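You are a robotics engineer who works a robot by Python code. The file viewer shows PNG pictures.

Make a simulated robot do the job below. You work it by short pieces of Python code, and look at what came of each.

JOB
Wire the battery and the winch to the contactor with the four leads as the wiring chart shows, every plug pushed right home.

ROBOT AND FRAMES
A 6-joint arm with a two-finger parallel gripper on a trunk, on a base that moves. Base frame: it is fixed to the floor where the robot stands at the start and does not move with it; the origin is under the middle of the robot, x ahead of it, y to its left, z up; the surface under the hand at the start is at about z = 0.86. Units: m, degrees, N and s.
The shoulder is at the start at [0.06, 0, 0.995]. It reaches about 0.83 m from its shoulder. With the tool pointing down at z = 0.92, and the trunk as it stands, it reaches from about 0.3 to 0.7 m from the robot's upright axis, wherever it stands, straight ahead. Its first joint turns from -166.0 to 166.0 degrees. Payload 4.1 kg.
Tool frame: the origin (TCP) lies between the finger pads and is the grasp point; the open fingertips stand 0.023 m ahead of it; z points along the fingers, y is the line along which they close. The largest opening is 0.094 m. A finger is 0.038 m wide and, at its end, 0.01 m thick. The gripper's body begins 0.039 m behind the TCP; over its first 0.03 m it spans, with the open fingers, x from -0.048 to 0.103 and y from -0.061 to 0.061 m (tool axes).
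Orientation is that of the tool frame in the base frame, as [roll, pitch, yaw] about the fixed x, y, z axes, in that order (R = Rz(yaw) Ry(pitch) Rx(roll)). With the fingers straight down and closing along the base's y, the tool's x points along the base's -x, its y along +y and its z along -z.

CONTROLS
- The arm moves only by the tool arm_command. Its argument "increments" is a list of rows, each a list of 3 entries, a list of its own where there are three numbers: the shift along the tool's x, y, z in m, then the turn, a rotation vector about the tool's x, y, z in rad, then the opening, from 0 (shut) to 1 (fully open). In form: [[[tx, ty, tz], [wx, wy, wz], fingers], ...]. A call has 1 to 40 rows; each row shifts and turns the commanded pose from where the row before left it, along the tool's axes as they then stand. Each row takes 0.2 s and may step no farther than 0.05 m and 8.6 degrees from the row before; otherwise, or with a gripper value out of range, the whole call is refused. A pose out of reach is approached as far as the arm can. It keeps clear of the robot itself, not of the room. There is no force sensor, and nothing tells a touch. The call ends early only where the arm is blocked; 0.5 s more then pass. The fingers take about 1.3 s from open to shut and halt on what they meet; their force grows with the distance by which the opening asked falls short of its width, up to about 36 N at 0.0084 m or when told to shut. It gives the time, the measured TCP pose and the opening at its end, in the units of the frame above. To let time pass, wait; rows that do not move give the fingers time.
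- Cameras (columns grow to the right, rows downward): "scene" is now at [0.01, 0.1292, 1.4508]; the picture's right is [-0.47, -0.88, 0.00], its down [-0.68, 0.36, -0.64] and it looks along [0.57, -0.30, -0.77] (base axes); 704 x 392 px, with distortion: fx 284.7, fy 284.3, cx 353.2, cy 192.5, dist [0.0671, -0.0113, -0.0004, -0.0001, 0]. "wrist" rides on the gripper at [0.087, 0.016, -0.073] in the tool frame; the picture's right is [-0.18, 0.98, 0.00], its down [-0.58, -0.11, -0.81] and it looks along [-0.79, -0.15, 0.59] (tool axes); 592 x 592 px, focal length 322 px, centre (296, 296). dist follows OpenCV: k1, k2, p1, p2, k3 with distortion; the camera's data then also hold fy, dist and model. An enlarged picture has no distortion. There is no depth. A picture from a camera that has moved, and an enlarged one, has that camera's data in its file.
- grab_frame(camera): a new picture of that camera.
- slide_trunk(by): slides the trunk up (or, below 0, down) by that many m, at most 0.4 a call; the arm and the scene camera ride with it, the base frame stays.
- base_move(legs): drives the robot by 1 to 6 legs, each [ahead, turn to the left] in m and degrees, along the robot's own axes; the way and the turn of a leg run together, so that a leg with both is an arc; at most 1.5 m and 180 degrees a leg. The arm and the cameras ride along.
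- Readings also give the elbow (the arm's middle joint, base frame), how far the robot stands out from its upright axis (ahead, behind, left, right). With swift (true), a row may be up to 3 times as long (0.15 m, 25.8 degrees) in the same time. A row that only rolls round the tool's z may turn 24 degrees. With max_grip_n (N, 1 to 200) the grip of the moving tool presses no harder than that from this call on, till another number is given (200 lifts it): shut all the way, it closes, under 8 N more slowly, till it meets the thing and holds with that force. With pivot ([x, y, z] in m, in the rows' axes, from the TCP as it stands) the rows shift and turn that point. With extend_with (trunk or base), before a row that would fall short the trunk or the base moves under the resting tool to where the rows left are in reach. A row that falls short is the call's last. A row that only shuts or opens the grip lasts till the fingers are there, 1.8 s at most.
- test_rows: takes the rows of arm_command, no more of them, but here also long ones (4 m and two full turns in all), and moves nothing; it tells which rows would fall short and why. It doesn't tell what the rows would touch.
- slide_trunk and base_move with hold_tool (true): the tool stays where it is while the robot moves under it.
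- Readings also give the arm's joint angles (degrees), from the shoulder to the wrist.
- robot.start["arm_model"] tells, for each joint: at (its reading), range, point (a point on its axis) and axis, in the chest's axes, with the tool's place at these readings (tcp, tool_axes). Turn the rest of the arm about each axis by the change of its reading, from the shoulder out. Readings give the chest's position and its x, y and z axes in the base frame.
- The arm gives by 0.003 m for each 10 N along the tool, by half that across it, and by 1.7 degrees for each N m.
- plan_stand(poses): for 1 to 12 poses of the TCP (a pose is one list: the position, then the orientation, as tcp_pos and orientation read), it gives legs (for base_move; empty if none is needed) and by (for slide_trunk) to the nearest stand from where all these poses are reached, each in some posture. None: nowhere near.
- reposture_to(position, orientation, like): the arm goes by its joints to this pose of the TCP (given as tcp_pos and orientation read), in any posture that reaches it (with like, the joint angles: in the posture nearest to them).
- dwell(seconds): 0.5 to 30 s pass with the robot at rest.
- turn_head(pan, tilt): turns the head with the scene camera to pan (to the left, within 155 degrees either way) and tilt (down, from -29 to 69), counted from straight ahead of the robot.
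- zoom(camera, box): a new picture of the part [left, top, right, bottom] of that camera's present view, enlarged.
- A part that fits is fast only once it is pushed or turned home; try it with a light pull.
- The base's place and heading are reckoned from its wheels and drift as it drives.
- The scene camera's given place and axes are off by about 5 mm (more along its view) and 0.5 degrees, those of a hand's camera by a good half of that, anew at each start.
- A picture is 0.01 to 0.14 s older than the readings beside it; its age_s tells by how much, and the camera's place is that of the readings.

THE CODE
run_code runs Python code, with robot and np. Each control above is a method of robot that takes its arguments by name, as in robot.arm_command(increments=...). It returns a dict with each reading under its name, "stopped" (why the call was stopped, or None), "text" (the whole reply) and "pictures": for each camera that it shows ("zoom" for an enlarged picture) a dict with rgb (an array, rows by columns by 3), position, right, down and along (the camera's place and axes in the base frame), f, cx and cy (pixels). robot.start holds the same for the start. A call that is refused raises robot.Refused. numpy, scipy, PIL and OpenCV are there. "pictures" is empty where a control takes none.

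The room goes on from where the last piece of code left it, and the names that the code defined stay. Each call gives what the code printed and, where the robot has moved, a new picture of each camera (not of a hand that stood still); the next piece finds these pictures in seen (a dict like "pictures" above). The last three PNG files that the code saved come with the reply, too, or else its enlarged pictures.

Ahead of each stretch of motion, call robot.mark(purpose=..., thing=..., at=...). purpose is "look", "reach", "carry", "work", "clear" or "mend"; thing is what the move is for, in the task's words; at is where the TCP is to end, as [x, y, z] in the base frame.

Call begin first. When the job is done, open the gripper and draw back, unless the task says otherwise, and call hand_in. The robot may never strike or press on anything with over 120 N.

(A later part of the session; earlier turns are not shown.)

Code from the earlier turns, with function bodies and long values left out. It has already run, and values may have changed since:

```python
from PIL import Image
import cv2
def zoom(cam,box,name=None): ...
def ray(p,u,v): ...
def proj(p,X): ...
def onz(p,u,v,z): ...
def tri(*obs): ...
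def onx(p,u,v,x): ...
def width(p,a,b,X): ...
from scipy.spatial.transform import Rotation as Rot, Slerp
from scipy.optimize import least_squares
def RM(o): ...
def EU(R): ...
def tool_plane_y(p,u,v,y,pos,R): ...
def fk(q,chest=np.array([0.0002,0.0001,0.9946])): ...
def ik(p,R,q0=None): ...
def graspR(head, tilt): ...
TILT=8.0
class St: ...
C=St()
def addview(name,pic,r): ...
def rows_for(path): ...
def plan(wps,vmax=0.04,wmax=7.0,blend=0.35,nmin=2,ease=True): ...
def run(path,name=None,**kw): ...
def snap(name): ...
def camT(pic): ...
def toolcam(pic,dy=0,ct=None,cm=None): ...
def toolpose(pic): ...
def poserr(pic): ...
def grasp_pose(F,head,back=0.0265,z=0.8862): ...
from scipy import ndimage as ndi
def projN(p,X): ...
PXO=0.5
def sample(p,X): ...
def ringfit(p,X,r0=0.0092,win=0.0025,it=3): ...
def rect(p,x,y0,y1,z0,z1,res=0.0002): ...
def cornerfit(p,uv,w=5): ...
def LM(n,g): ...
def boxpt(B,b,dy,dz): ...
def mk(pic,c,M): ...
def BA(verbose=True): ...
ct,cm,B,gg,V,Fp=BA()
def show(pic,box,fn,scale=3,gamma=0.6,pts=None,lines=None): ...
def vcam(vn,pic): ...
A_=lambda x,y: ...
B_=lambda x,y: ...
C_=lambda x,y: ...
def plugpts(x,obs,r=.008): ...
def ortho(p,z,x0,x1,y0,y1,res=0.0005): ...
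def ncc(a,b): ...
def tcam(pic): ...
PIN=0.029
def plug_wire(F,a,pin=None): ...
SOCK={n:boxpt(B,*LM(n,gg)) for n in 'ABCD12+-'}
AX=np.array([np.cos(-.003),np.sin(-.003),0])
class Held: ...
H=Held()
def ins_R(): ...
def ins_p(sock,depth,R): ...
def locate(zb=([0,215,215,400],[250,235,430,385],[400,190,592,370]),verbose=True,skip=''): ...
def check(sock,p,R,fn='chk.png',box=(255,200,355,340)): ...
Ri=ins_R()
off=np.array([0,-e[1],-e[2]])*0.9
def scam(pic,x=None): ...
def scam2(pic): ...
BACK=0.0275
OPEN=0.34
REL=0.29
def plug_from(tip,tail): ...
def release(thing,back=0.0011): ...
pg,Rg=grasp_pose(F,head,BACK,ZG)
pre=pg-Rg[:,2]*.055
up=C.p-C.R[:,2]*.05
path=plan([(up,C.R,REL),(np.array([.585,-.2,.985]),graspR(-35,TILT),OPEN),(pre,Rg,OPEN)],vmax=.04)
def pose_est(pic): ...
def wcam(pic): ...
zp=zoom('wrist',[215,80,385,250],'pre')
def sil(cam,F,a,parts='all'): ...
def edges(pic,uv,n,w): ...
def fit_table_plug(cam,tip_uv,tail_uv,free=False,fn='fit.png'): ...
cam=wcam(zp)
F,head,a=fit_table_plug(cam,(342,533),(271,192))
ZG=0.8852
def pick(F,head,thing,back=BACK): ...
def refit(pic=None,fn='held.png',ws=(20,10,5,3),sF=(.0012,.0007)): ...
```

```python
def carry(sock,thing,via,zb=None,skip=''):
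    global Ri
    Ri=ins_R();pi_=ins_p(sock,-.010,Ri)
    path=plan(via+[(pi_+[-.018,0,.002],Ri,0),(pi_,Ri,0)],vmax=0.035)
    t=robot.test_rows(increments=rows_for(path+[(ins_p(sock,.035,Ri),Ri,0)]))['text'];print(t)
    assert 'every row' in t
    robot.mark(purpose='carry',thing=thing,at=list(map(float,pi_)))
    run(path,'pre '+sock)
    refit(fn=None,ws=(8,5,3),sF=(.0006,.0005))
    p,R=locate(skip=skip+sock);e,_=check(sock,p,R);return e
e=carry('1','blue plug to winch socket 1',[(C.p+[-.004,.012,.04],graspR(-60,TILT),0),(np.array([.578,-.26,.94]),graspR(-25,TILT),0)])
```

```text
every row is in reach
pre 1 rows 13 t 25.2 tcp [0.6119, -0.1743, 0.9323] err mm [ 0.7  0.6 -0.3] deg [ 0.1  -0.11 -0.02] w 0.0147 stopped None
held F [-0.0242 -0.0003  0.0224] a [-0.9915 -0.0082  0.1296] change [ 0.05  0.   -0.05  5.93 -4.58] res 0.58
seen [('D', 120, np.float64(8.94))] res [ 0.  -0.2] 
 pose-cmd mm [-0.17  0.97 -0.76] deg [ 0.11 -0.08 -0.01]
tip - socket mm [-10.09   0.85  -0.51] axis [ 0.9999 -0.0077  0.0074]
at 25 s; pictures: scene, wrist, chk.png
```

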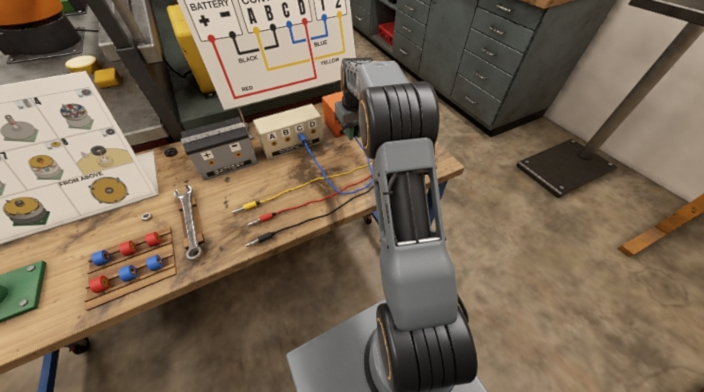

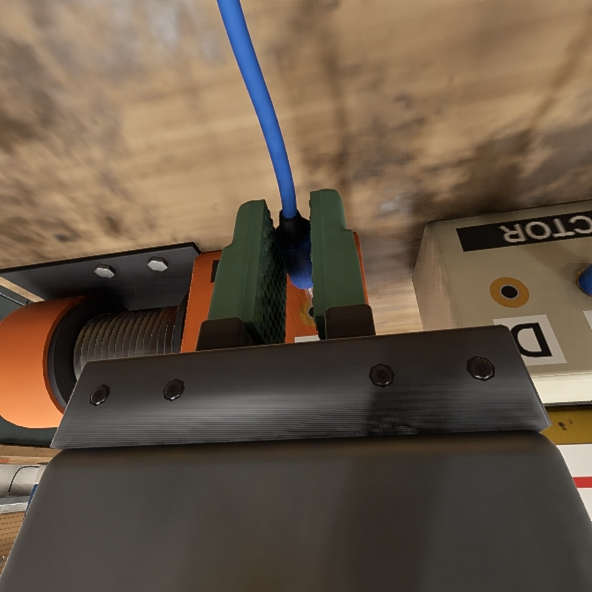

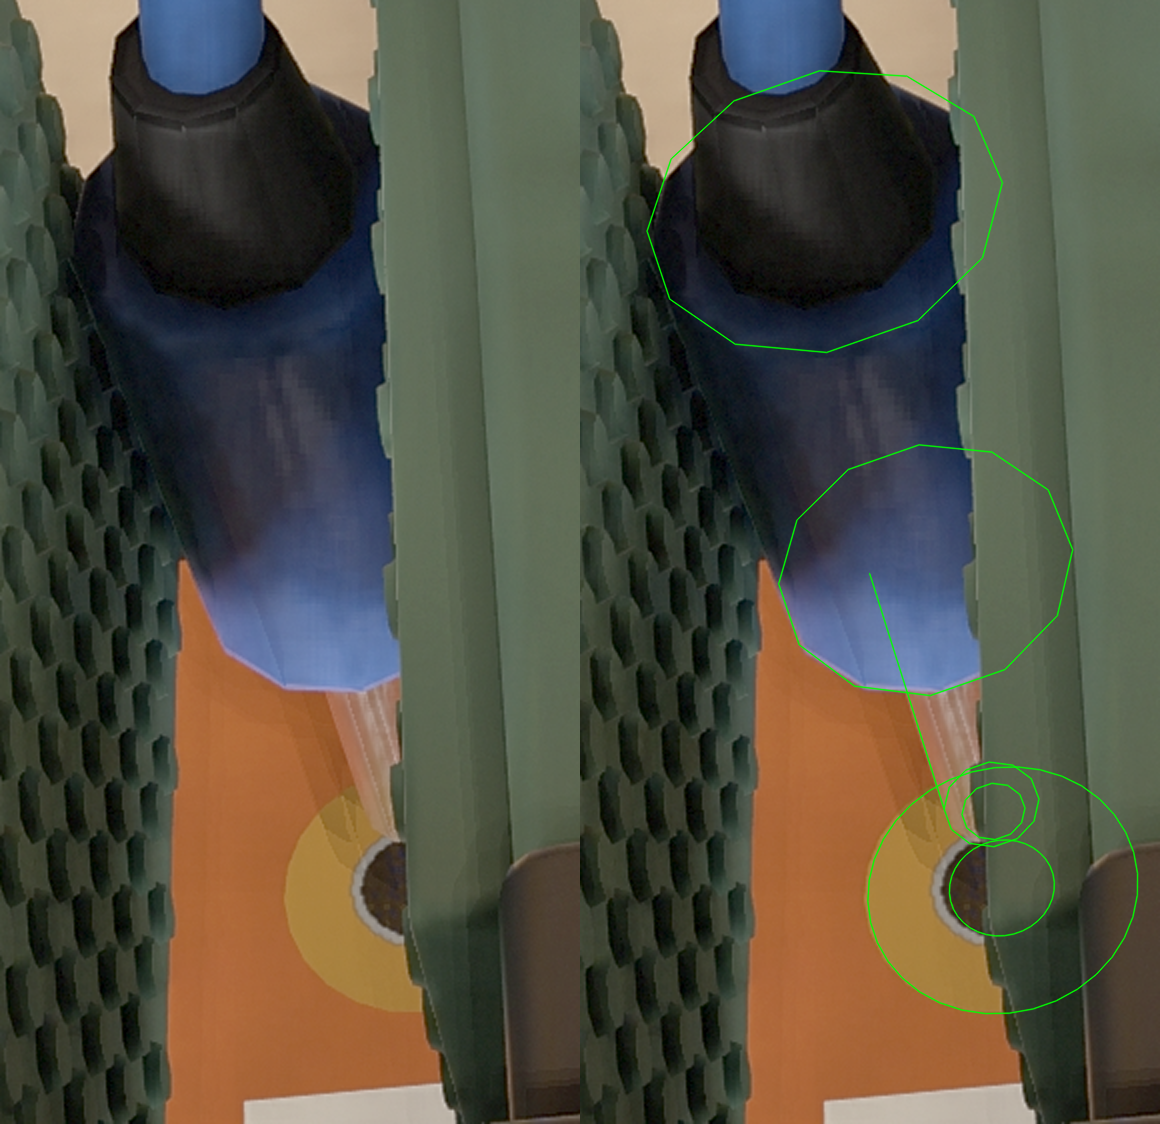

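```python
def enter(sock,thing,e,skip=''):
    global off
    base=ins_p(sock,-.010,Ri);off=(C.p-base)-np.array([0,e[1],e[2]]);off[0]=0
    robot.mark(purpose='work',thing=thing,at=list(map(float,ins_p(sock,PIN,Ri))))
    run([(ins_p(sock,d,Ri)+off,Ri,0) for d in (-.007,-.003,0,.003,.006)],'enter '+sock)
    p,R=locate(skip=skip+sock);e,_=check(sock,p,R);return e
e=enter('1','push blue plug into socket 1',e+[0,.0001,0],skip='C')
```

```text
enter 1 rows 5 t 26.4 tcp [0.6264, -0.1754, 0.933] err mm [-0.8  0.5 -0.1] deg [ 0.1  -0.01  0.08] w 0.0147 stopped None
seen [('D', 120, np.float64(8.96))] res [-0. -0.] 
 pose-cmd mm [-0.7   0.33 -0.1 ] deg [0.08 0.02 0.1 ]
tip - socket mm [ 5.3  -0.69  0.57] axis [ 1.     -0.0059  0.0057]
at 26 s; pictures: scene, wrist, chk.png
```

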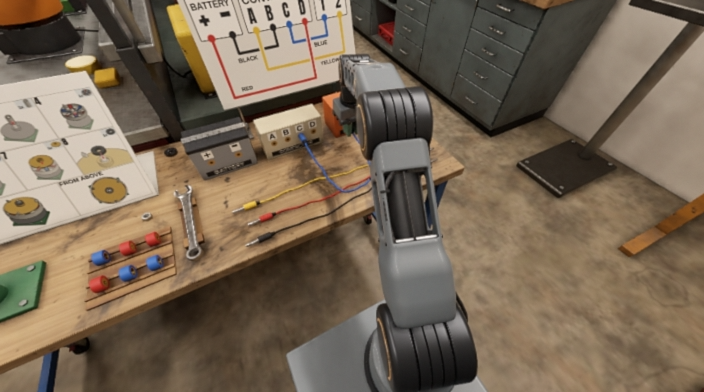

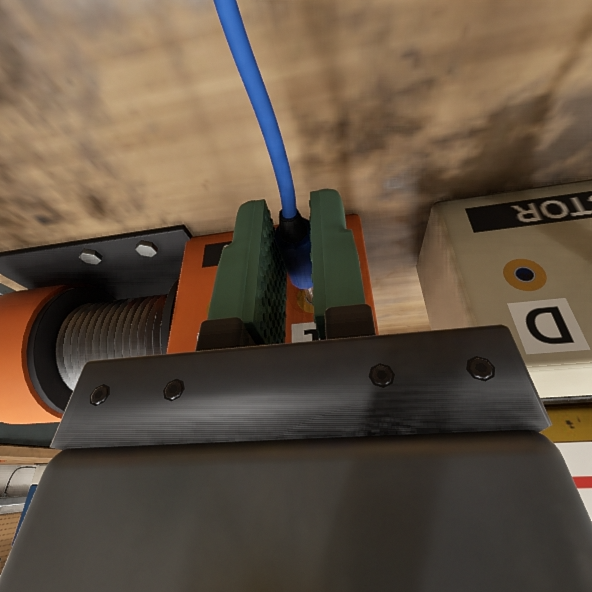

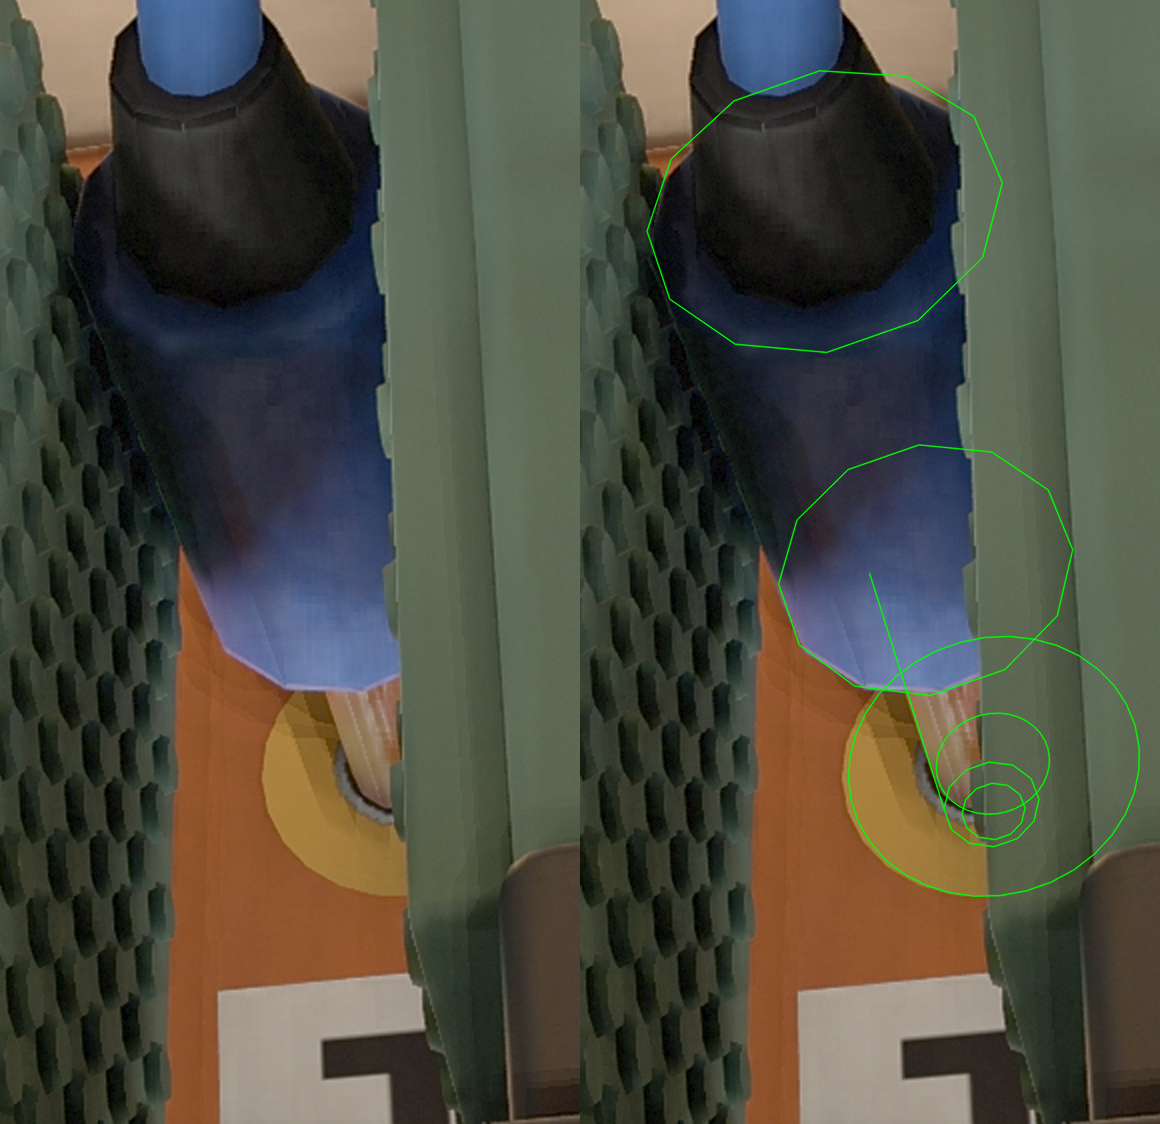

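```python
def home(sock,adj=(0,0,0),skip='',last=.035):
    global off
    off=off+np.array(adj)
    run([(ins_p(sock,d,Ri)+off,Ri,0) for d in (.010,.016,.022,.027,.031,.0335,last)],'home '+sock)
    p,R=locate(skip=skip+sock);e,_=check(sock,p,R);return e
e=home('1',(0,.0003,-.0004),skip='C')
```

```text
home 1 rows 7 t 27.9 tcp [0.6501, -0.1762, 0.9325] err mm [-6.1 -0.6 -0.2] deg [ 0.2   0.69 -0.01] w 0.0146 stopped None
seen [('2', 81, np.float64(8.97)), ('D', 120, np.float64(8.93))] res [ 0.4  0.7 -0.1 -0.3] 
 pose-cmd mm [-5.29  0.55  0.34] deg [0.19 0.73 0.01]
tip - socket mm [29.47 -0.31 -0.09] axis [ 0.9999 -0.0075 -0.0068]
at 28 s; pictures: scene, wrist, chk.png
```

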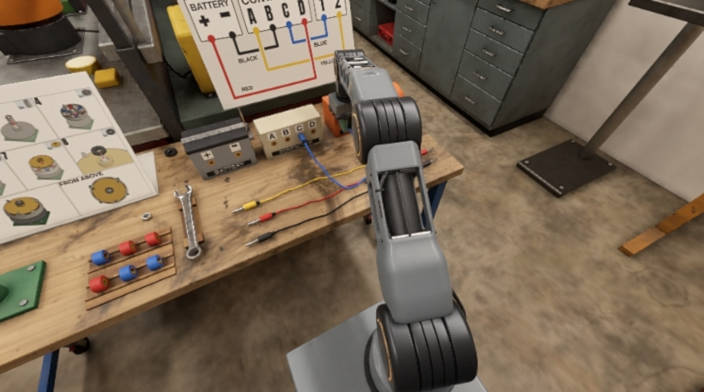

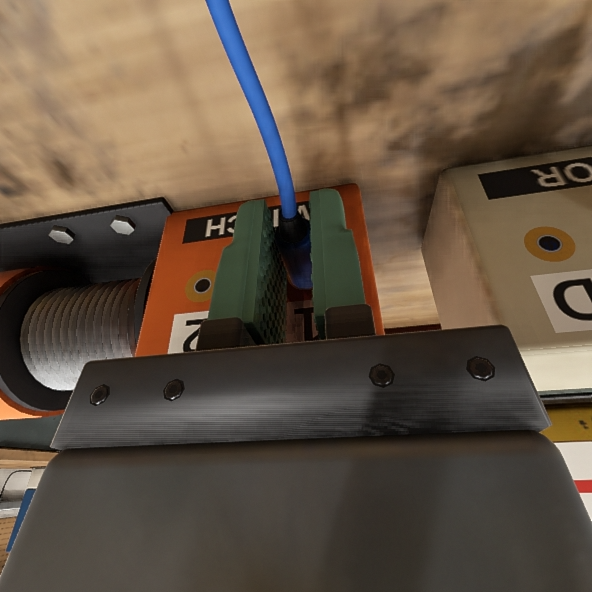

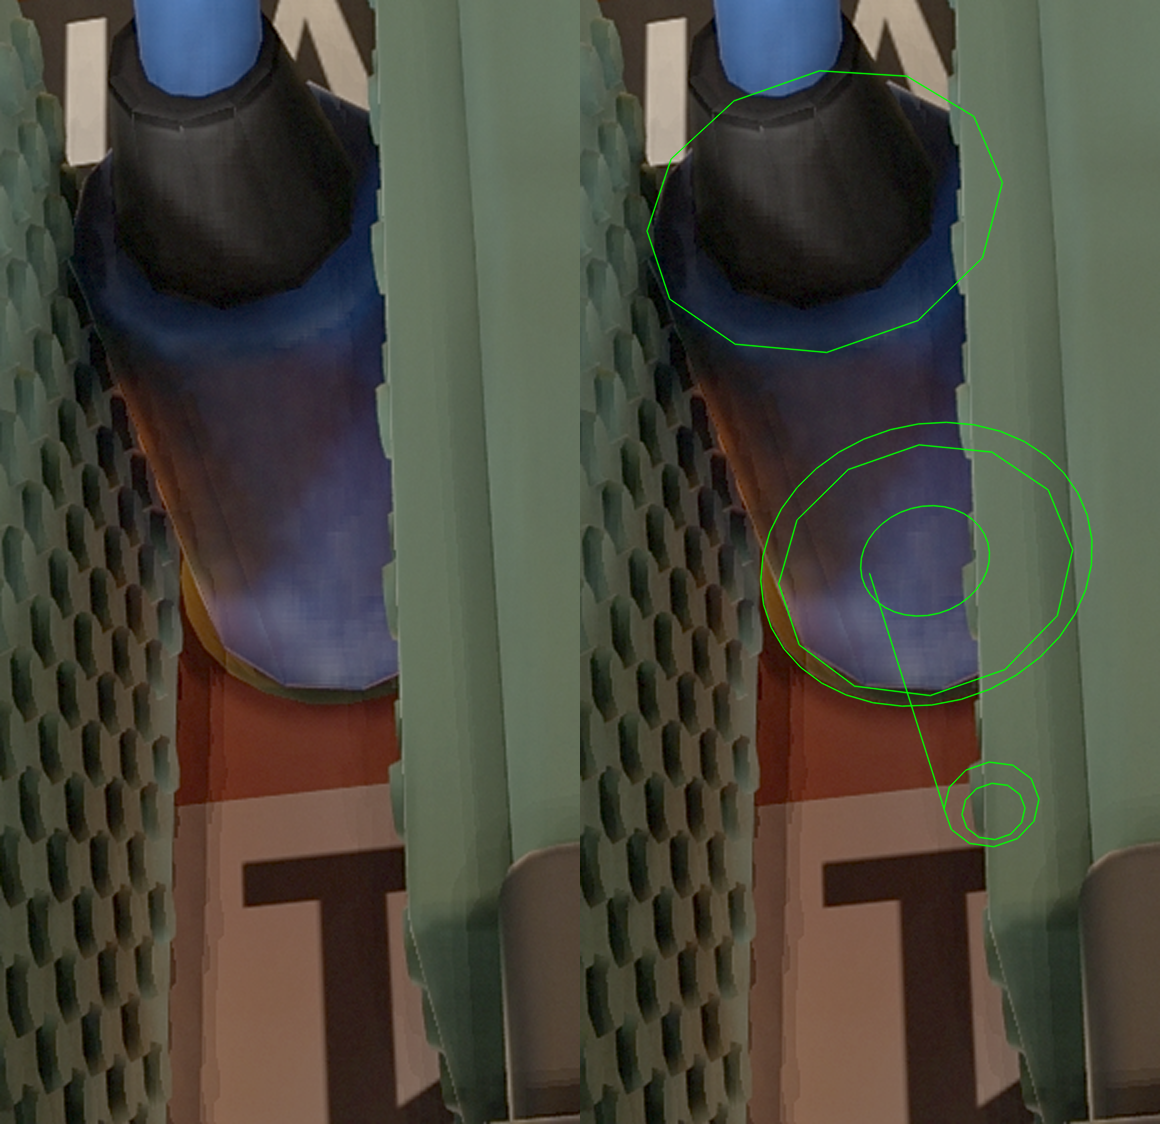

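```python
def pull(sock,thing,skip=''):
    robot.mark(purpose='work',thing=thing,at=list(map(float,ins_p(sock,.028,Ri))))
    run([(ins_p(sock,d,Ri)+off,Ri,0) for d in (.031,.028)],'pull '+sock)
    p,R=locate(skip=skip+sock);e,_=check(sock,p,R);return e
e=pull('1','light pull on blue plug in 1',skip='C')
z=zoom('scene',[350,105,460,185],'sR');Image.fromarray(z['rgb']).save('s.png')
```

```text
pull 1 rows 2 t 28.8 tcp [0.6499, -0.176, 0.932] err mm [ 0.7 -0.4 -0.7] deg [-0.   -0.01 -0.13] w 0.0146 stopped None
seen [('2', 80, np.float64(8.97)), ('D', 120, np.float64(8.92))] res [ 0.4  0.3 -0.1 -0.1] 
 pose-cmd mm [ 1.46  0.77 -0.17] deg [-0.04 -0.06 -0.14]
tip - socket mm [29.48 -0.3   0.17] axis [ 0.9999 -0.0101  0.0071]
at 29 s; pictures: scene, wrist, chk.png, s.png
```

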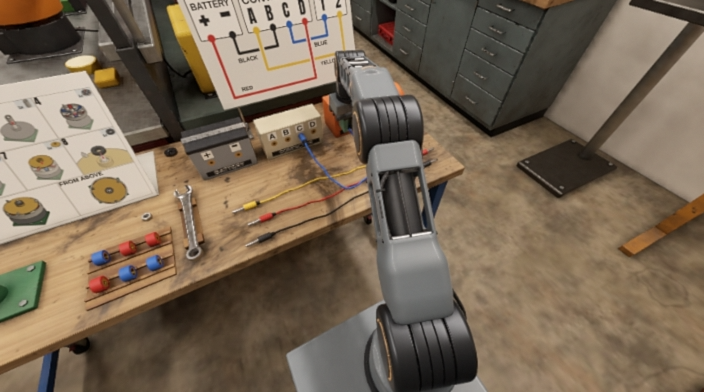

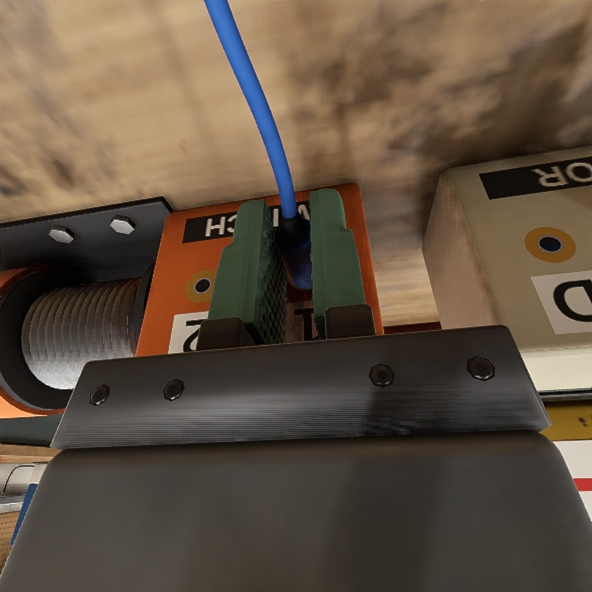

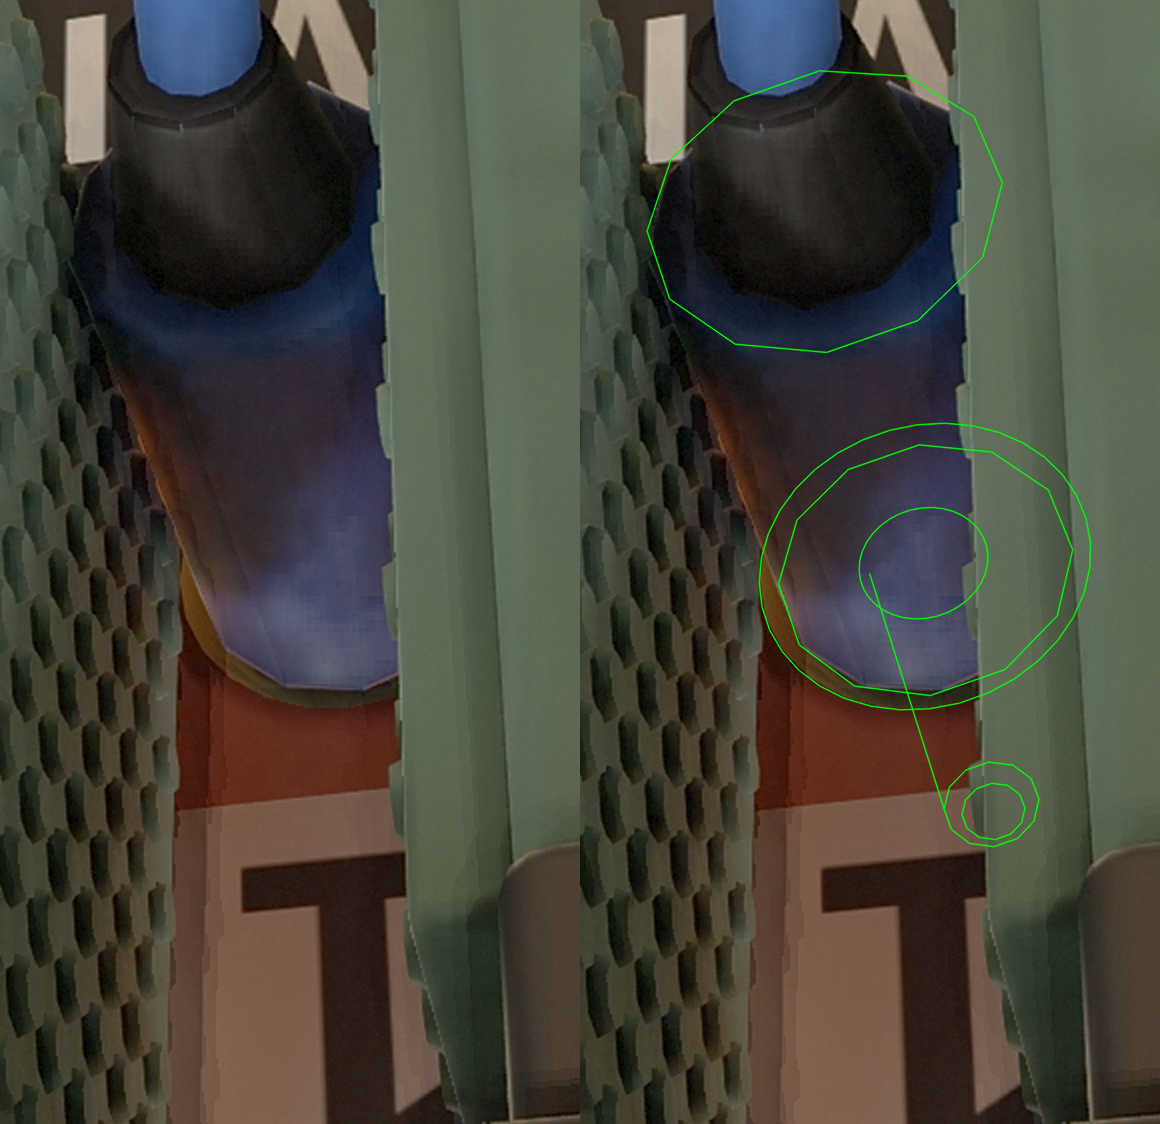

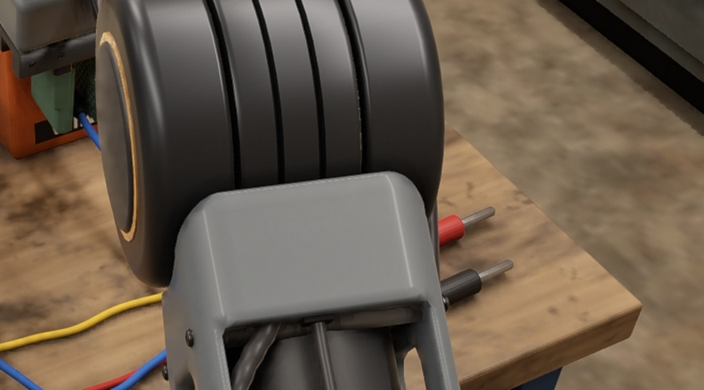

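```python
def to_plug(F,head,thing,relthing,via):
    pg,Rg=grasp_pose(F,head,BACK,ZG);pre=pg-Rg[:,2]*.055
    p=C.p+AX*.0011;up=p-C.R[:,2]*.045
    t=robot.test_rows(increments=rows_for(plan([(up,C.R,REL)]+via+[(pre,Rg,OPEN)])+[(pg,Rg,OPEN)]))['text'];print(t);assert 'every row' in t
    release(relthing)
    robot.mark(purpose='reach',thing=thing,at=list(map(float,pg)))
    run(plan([(up,C.R,REL)]+via+[(pre,Rg,OPEN)],vmax=.04),'pre')
    return zoom('wrist',[215,80,385,250],'pre')
F,head=plug_from(np.array([.533,-.359,.867]),np.array([.5305,-.2905,.867]))
zp=to_plug(F,head,'yellow lead, right plug','blue plug in 1',[(np.array([.575,-.24,.975]),graspR(-45,TILT),OPEN)])
```

```text
every row is in reach
open rows 2 t 29.5 tcp [0.6498, -0.1758, 0.933] err mm [-0.5 -0.2  0.3] deg [-0.1  -0.01 -0.25] w 0.0275 stopped None
pre rows 16 t 33.0 tcp [0.5296, -0.2952, 0.94] err mm [-1.1  0.4  0.3] deg [0.2  0.11 0.1 ] w 0.0327 stopped None
at 33 s; pictures: scene, wrist, 121_zoom.png
```

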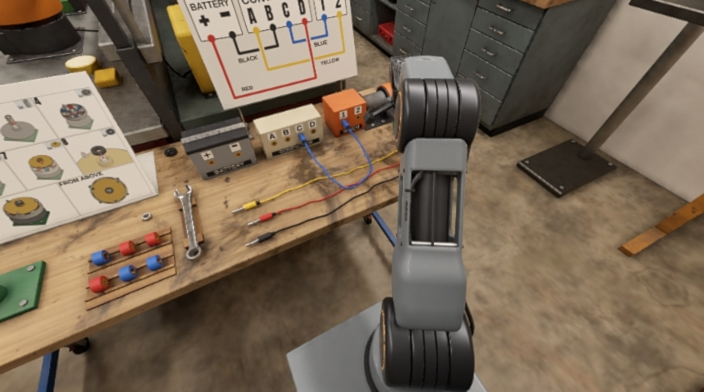

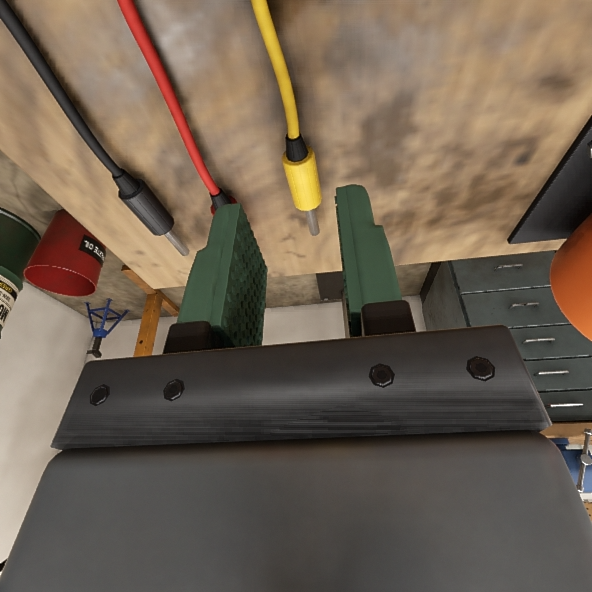

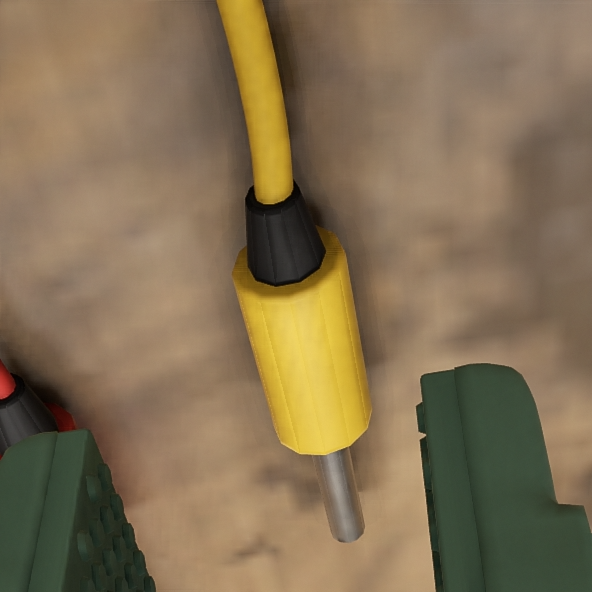

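```python
cam=wcam(zp)
fit_table_plug(cam,(348,534),(273,194),True,None)
F,head,a=fit_table_plug(cam,(348,534),(273,194))
assert np.linalg.norm(F[:2]-[.532,-.33])<.006
_=pick(F,head,'yellow lead, right plug')
```

```text
F [ 0.5326 -0.3301  0.8678] head -87.62 pitch -0.29 median res 0.26
F [ 0.5325 -0.3309  0.867 ] head -87.61 pitch -0.0 median res 0.46
pick rows 6 t 35.3 tcp [0.5312, -0.3047, 0.8857] err mm [-0.2 -1.2  0.5] deg [ 0.1  0.1 -0.3] w 0.0144 stopped None
prior F [-0.0242  0.0004  0.0222] a [-0.9905  0.005   0.1372]
held F [-0.0231 -0.      0.0226] a [-0.9907 -0.0005  0.136 ] change [-1.05 -0.48 -0.05  1.24 -0.5 ] res 0.54
at 35 s; pictures: scene, wrist, fit.png, held.png
```

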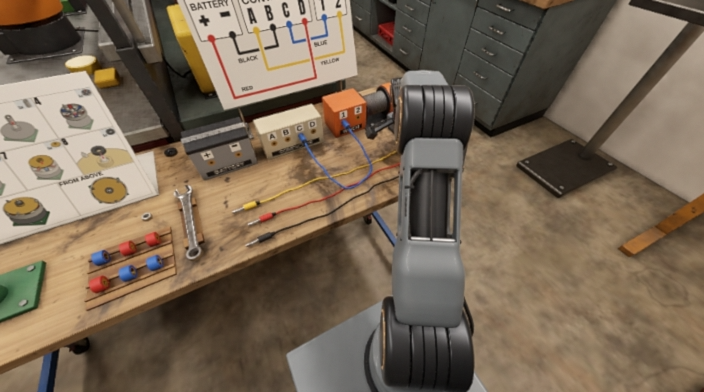

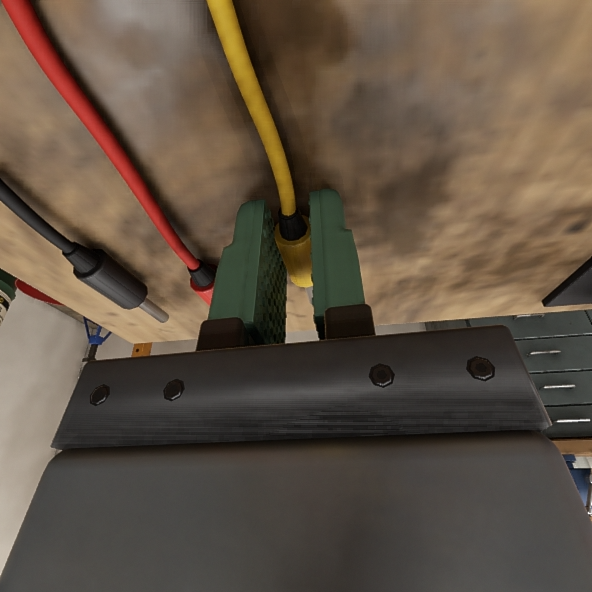

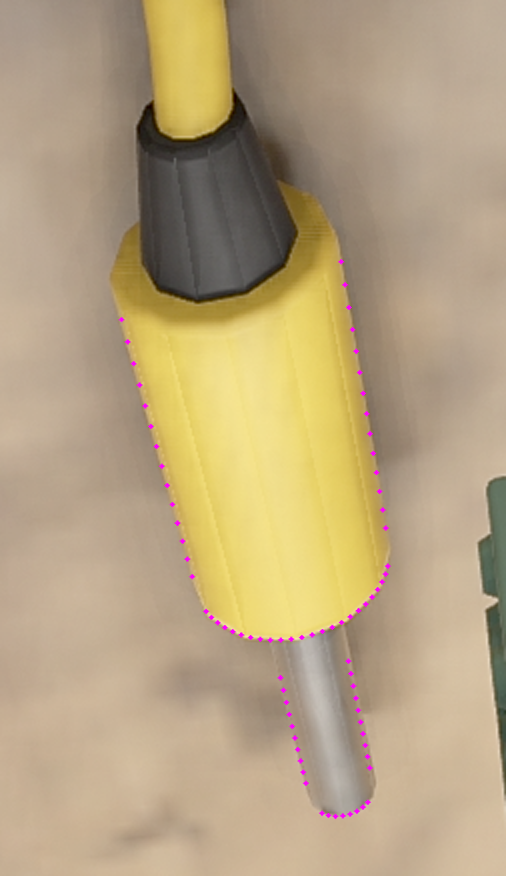

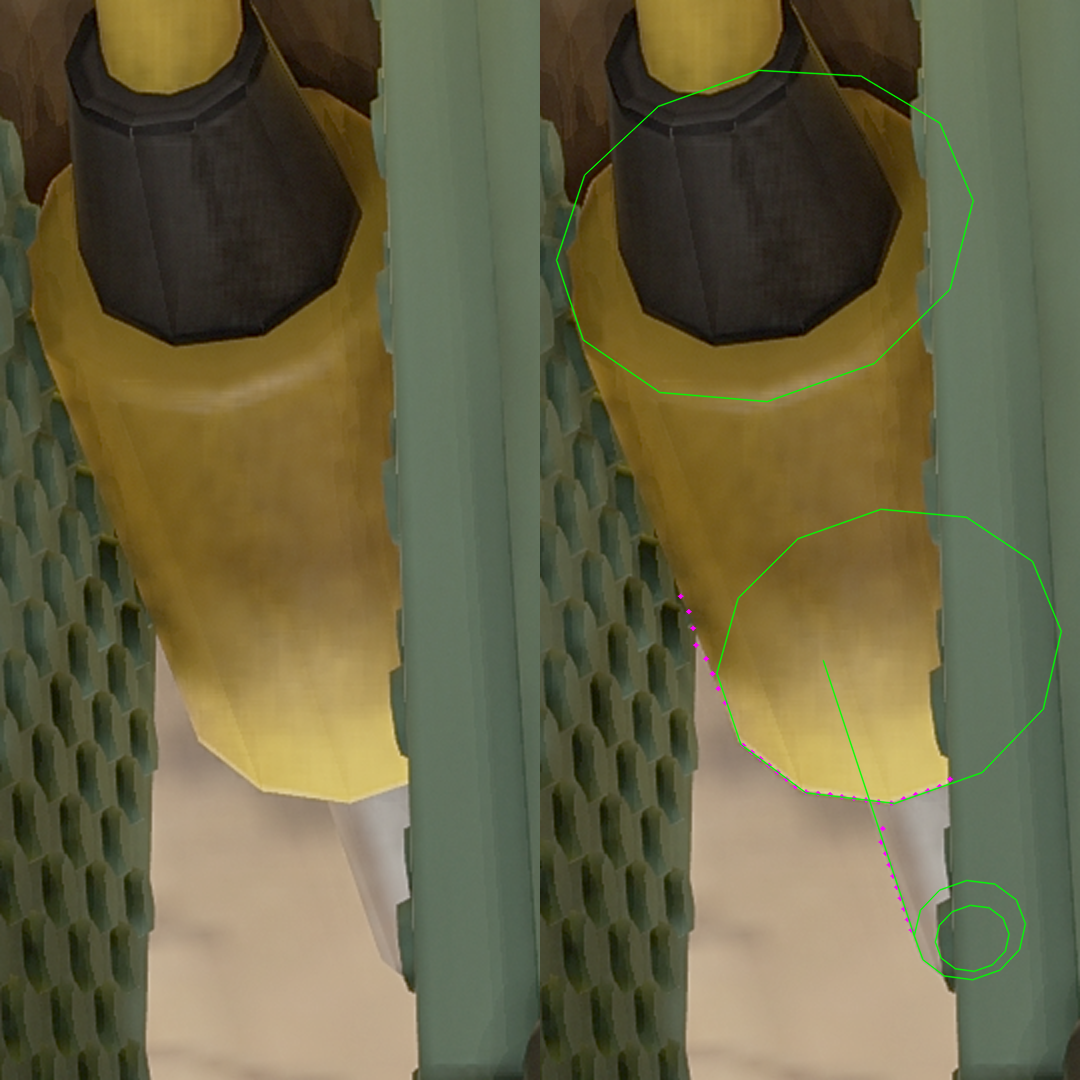

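```python
GM=np.zeros((592,592),np.uint8)
for poly in ([(238,202),(266,198),(287,262),(287,346),(197,352),(203,322),(220,250),(233,240)],[(308,192),(338,188),(345,228),(353,230),(365,305),(374,310),(376,338),(316,342)],
             [(275,150),(300,150),(314,230),(314,291),(300,290),(293,284),(275,240)],[(305,288),(314,288),(316,307),(310,306)],[(85,360),(510,324),(552,428),(592,490),(592,592),(0,592),(52,447)]):
    cv2.fillPoly(GM,[np.array(poly,np.int32)],1)
GM=cv2.dilate(GM,np.ones((3,3),np.uint8))
PLUGGED=set('C1')
def face_model():
    P=[];T=[];N=[]
    for n,X in SOCK.items():
        if n not in PLUGGED:
            for th in np.radians(np.arange(0,360,6)):
                P.append(X+.00895*np.array([0,np.cos(th),np.sin(th)]));T.append([0,-np.sin(th),np.cos(th)]);N.append(n)
        for t in np.linspace(-.010,.010,11):
            for dy,dz,tt in [(t,.014,(0,1,0)),(t,.038,(0,1,0)),(-.012,.026+t,(0,0,1)),(.012,.026+t,(0,0,1))]:
                P.append(X+[0,dy,dz]);T.append(tt);N.append(n+'p')
    return np.array(P),np.array(T,float),np.array(N)
def locate(skip='',verbose=True):
    r=C.last;pt,Rt=np.array(r['tcp_pos']),RM(r['orientation'])
    boxes=[[0,205,215,420],[250,235,390,375],[375,190,592,407]]
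    pics=[zoom('wrist',b) for b in boxes];pc,Rc=toolpose(pics[0])
    pp=(pt*2+pc+C.p)/4 if np.linalg.norm(pt-C.p)<.003 else (pt*2+pc)/3;Rp=Rot.from_matrix([Rt,Rc]).mean().as_matrix()
    P,T,N=face_model();x=np.zeros(6);full=dict(f=321.5,cx=296,cy=296,rgb=None)
    def cams(x,pic):
        RR=Rot.from_rotvec(x[3:]).as_matrix()@Rp;return mk(pic,pp+x[:3]+RR@ct,RR@cm)
    for w in (4.5,2.5,1.2,.8):
        c0=cams(x,full);uv0=projN(c0,P);ok=((P-c0['position'])@c0['along']>0.02)&(uv0.min(1)>3)&(uv0.max(1)<588)
        ui=np.clip(uv0.astype(int),0,591);ok&=GM[ui[:,1],ui[:,0]]==0
        ob=[];used=np.zeros(len(P),bool)
        for pic in pics:
            cam=cams(x,pic);uv=projN(cam,P);m=ok&~used&(uv.min(1)>12)&(uv.max(1)<580);used|=m
            if not m.any(): continue
            t=projN(cam,P[m]+T[m]*1e-4)-uv[m];t/=np.linalg.norm(t,axis=1)[:,None];n=np.c_[-t[:,1],t[:,0]];sc_=pic['f']/321.5
            ob.append((pic,P[m],n,edges(pic,uv[m],n,w*sc_),sc_,N[m]))
        def rs(x): return np.concatenate([((projN(cams(x,pic),Q)-E)*n).sum(1)/s_ for pic,Q,n,E,s_,_ in ob])
        def f(x):
            d=rs(x);c=max(.25,w*.2);return np.r_[x[:3]/.0007,x[3:]/.0012,np.sign(d)*np.sqrt(np.log1p((d/c)**2))*.8]
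        x=least_squares(f,x,x_scale=.001).x
    p=pp+x[:3];R=Rot.from_rotvec(x[3:]).as_matrix()@Rp;d=rs(x);nn=np.concatenate([o[5] for o in ob])
    if verbose: print('inliers',{str(k):f'{(abs(d[nn==k])<.4).sum()}/{(nn==k).sum()}' for k in np.unique(nn)},'\n pose-cmd mm',((p-C.p)*1000).round(2),'deg',np.degrees(Rot.from_matrix(R@C.R.T).as_rotvec()).round(2))
    return p,R
e=carry('2','yellow plug to winch socket 2',[(C.p+[.002,.008,.04],graspR(-80,TILT),0),(np.array([.565,-.255,.938]),graspR(-25,TILT),0)])
```

```text
every row is in reach
pre 2 rows 16 t 39.0 tcp [0.6118, -0.2247, 0.9339] err mm [-0.3  0.3  0.9] deg [-0.   -0.08  0.04] w 0.0144 stopped None
held F [-0.0231 -0.0002  0.0225] a [-0.9912 -0.0044  0.1319] change [-0.04  0.04 -0.14  4.08 -3.9 ] res 0.72
inliers {'1p': '15/15', '2': '22/22', '2p': '6/6'} 
 pose-cmd mm [-0.14  0.87  0.38] deg [-0.   -0.06 -0.07]
tip - socket mm [-10.16   0.58   0.6 ] axis [ 1.     -0.0082  0.0052]
at 39 s; pictures: scene, wrist, chk.png
```

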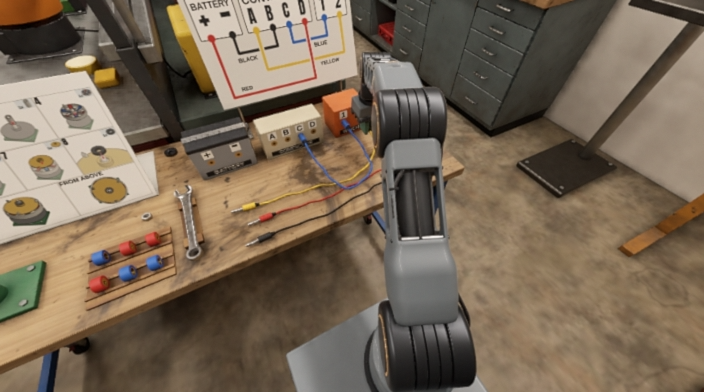

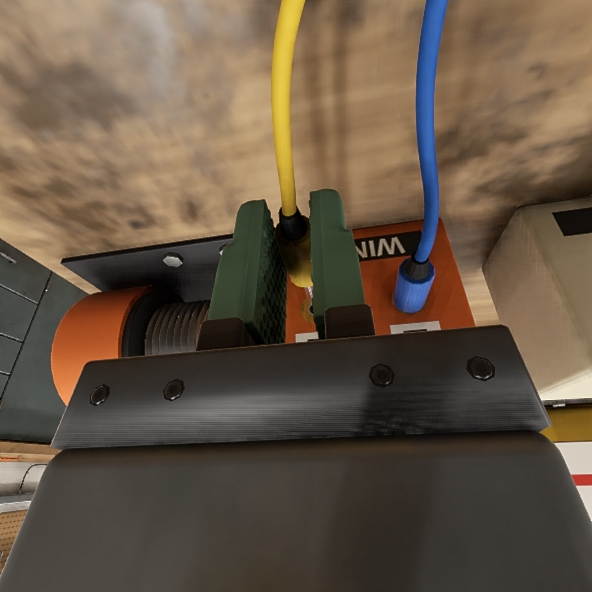

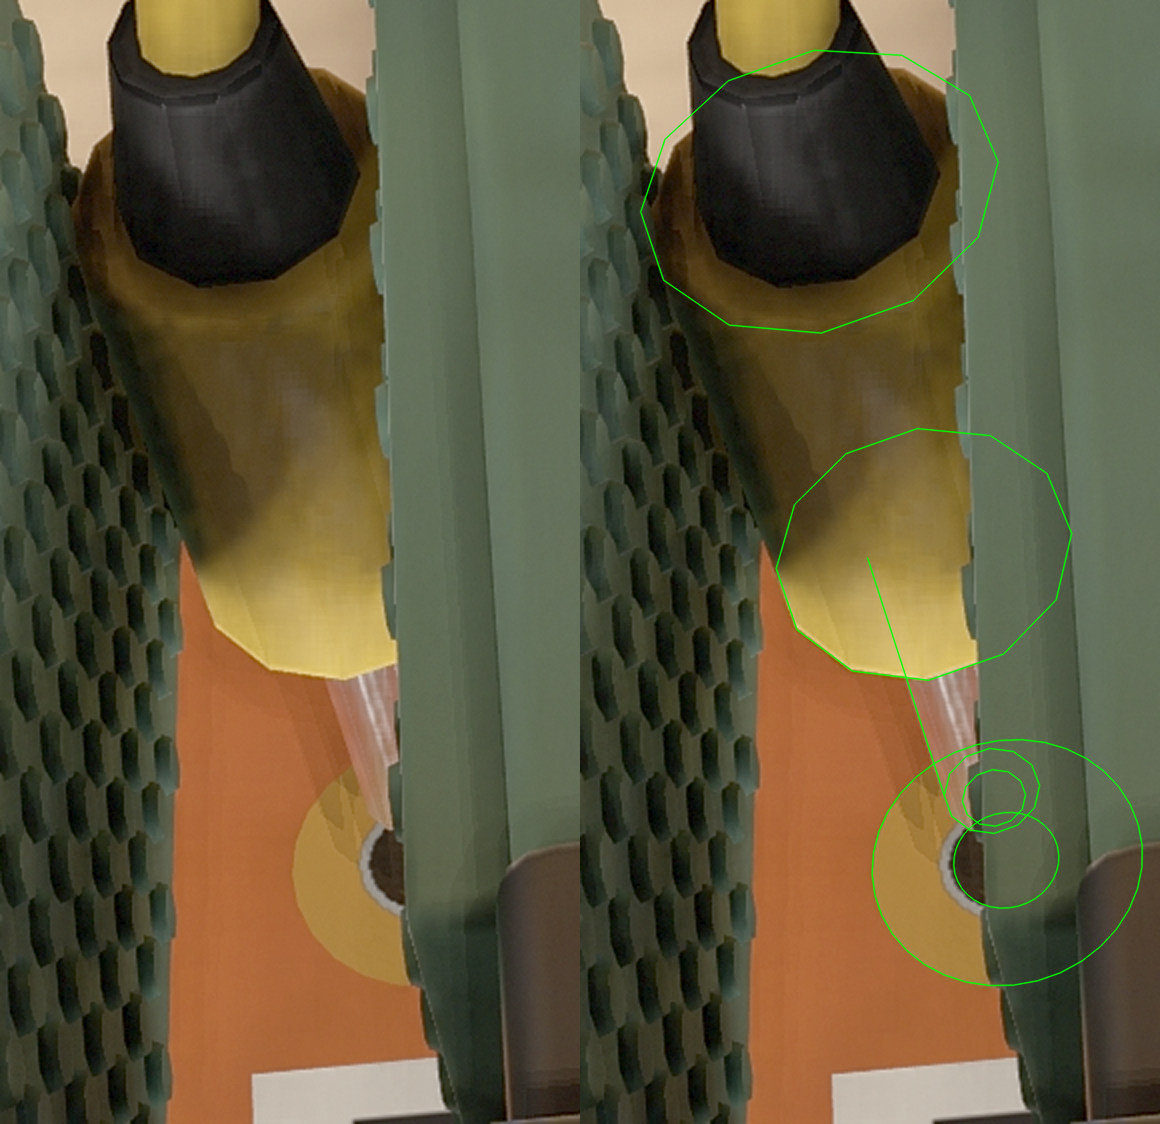

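```python
e=enter('2','push yellow plug into socket 2',e*0.75)
```

```text
enter 2 rows 5 t 40.3 tcp [0.6296, -0.2254, 0.9328] err mm [1.5 0.  0.3] deg [-0.   -0.08 -0.06] w 0.0144 stopped None
inliers {'1p': '21/21', '2': '19/19', '2p': '10/10'} 
 pose-cmd mm [1.59 0.66 0.41] deg [ 0.01 -0.07 -0.11]
tip - socket mm [ 7.61 -0.14  0.19] axis [ 0.9999 -0.0088  0.0054]
at 40 s; pictures: scene, wrist, chk.png
```

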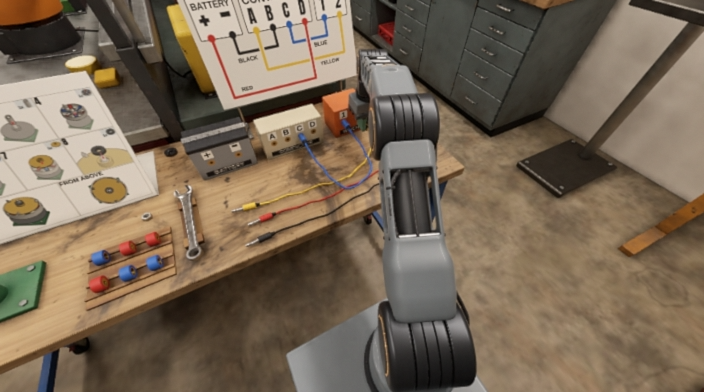

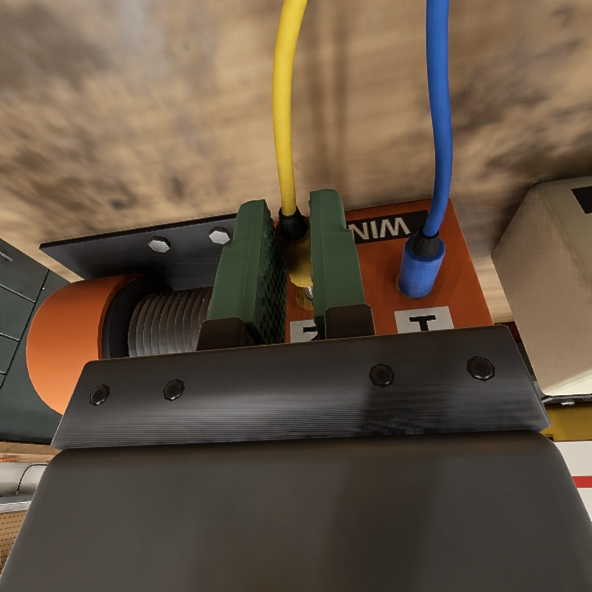

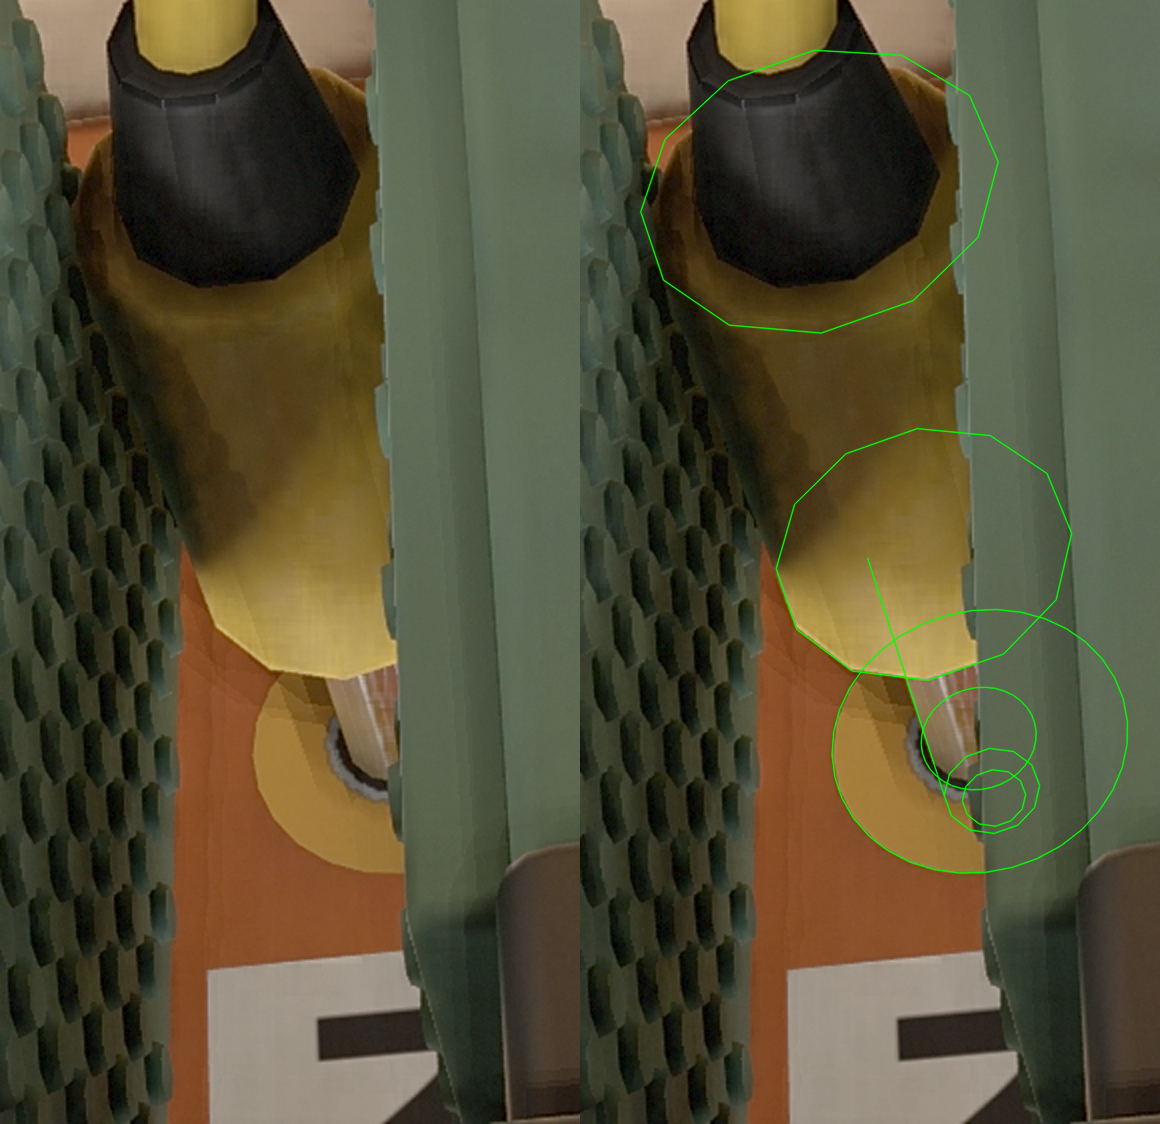

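```python
e=home('2',last=.0345)
```

```text
home 2 rows 7 t 41.9 tcp [0.65, -0.2257, 0.934] err mm [-6.6 -0.2  1.5] deg [0.1  0.52 0.06] w 0.0144 stopped None
inliers {'1p': '29/29', '2': '2/2', '2p': '4/4'} 
 pose-cmd mm [-5.42  0.49  1.  ] deg [ 0.15  0.5  -0.01]
tip - socket mm [28.91 -0.26  0.23] axis [ 1.     -0.0071 -0.0046]
at 42 s; pictures: scene, wrist, chk.png
```

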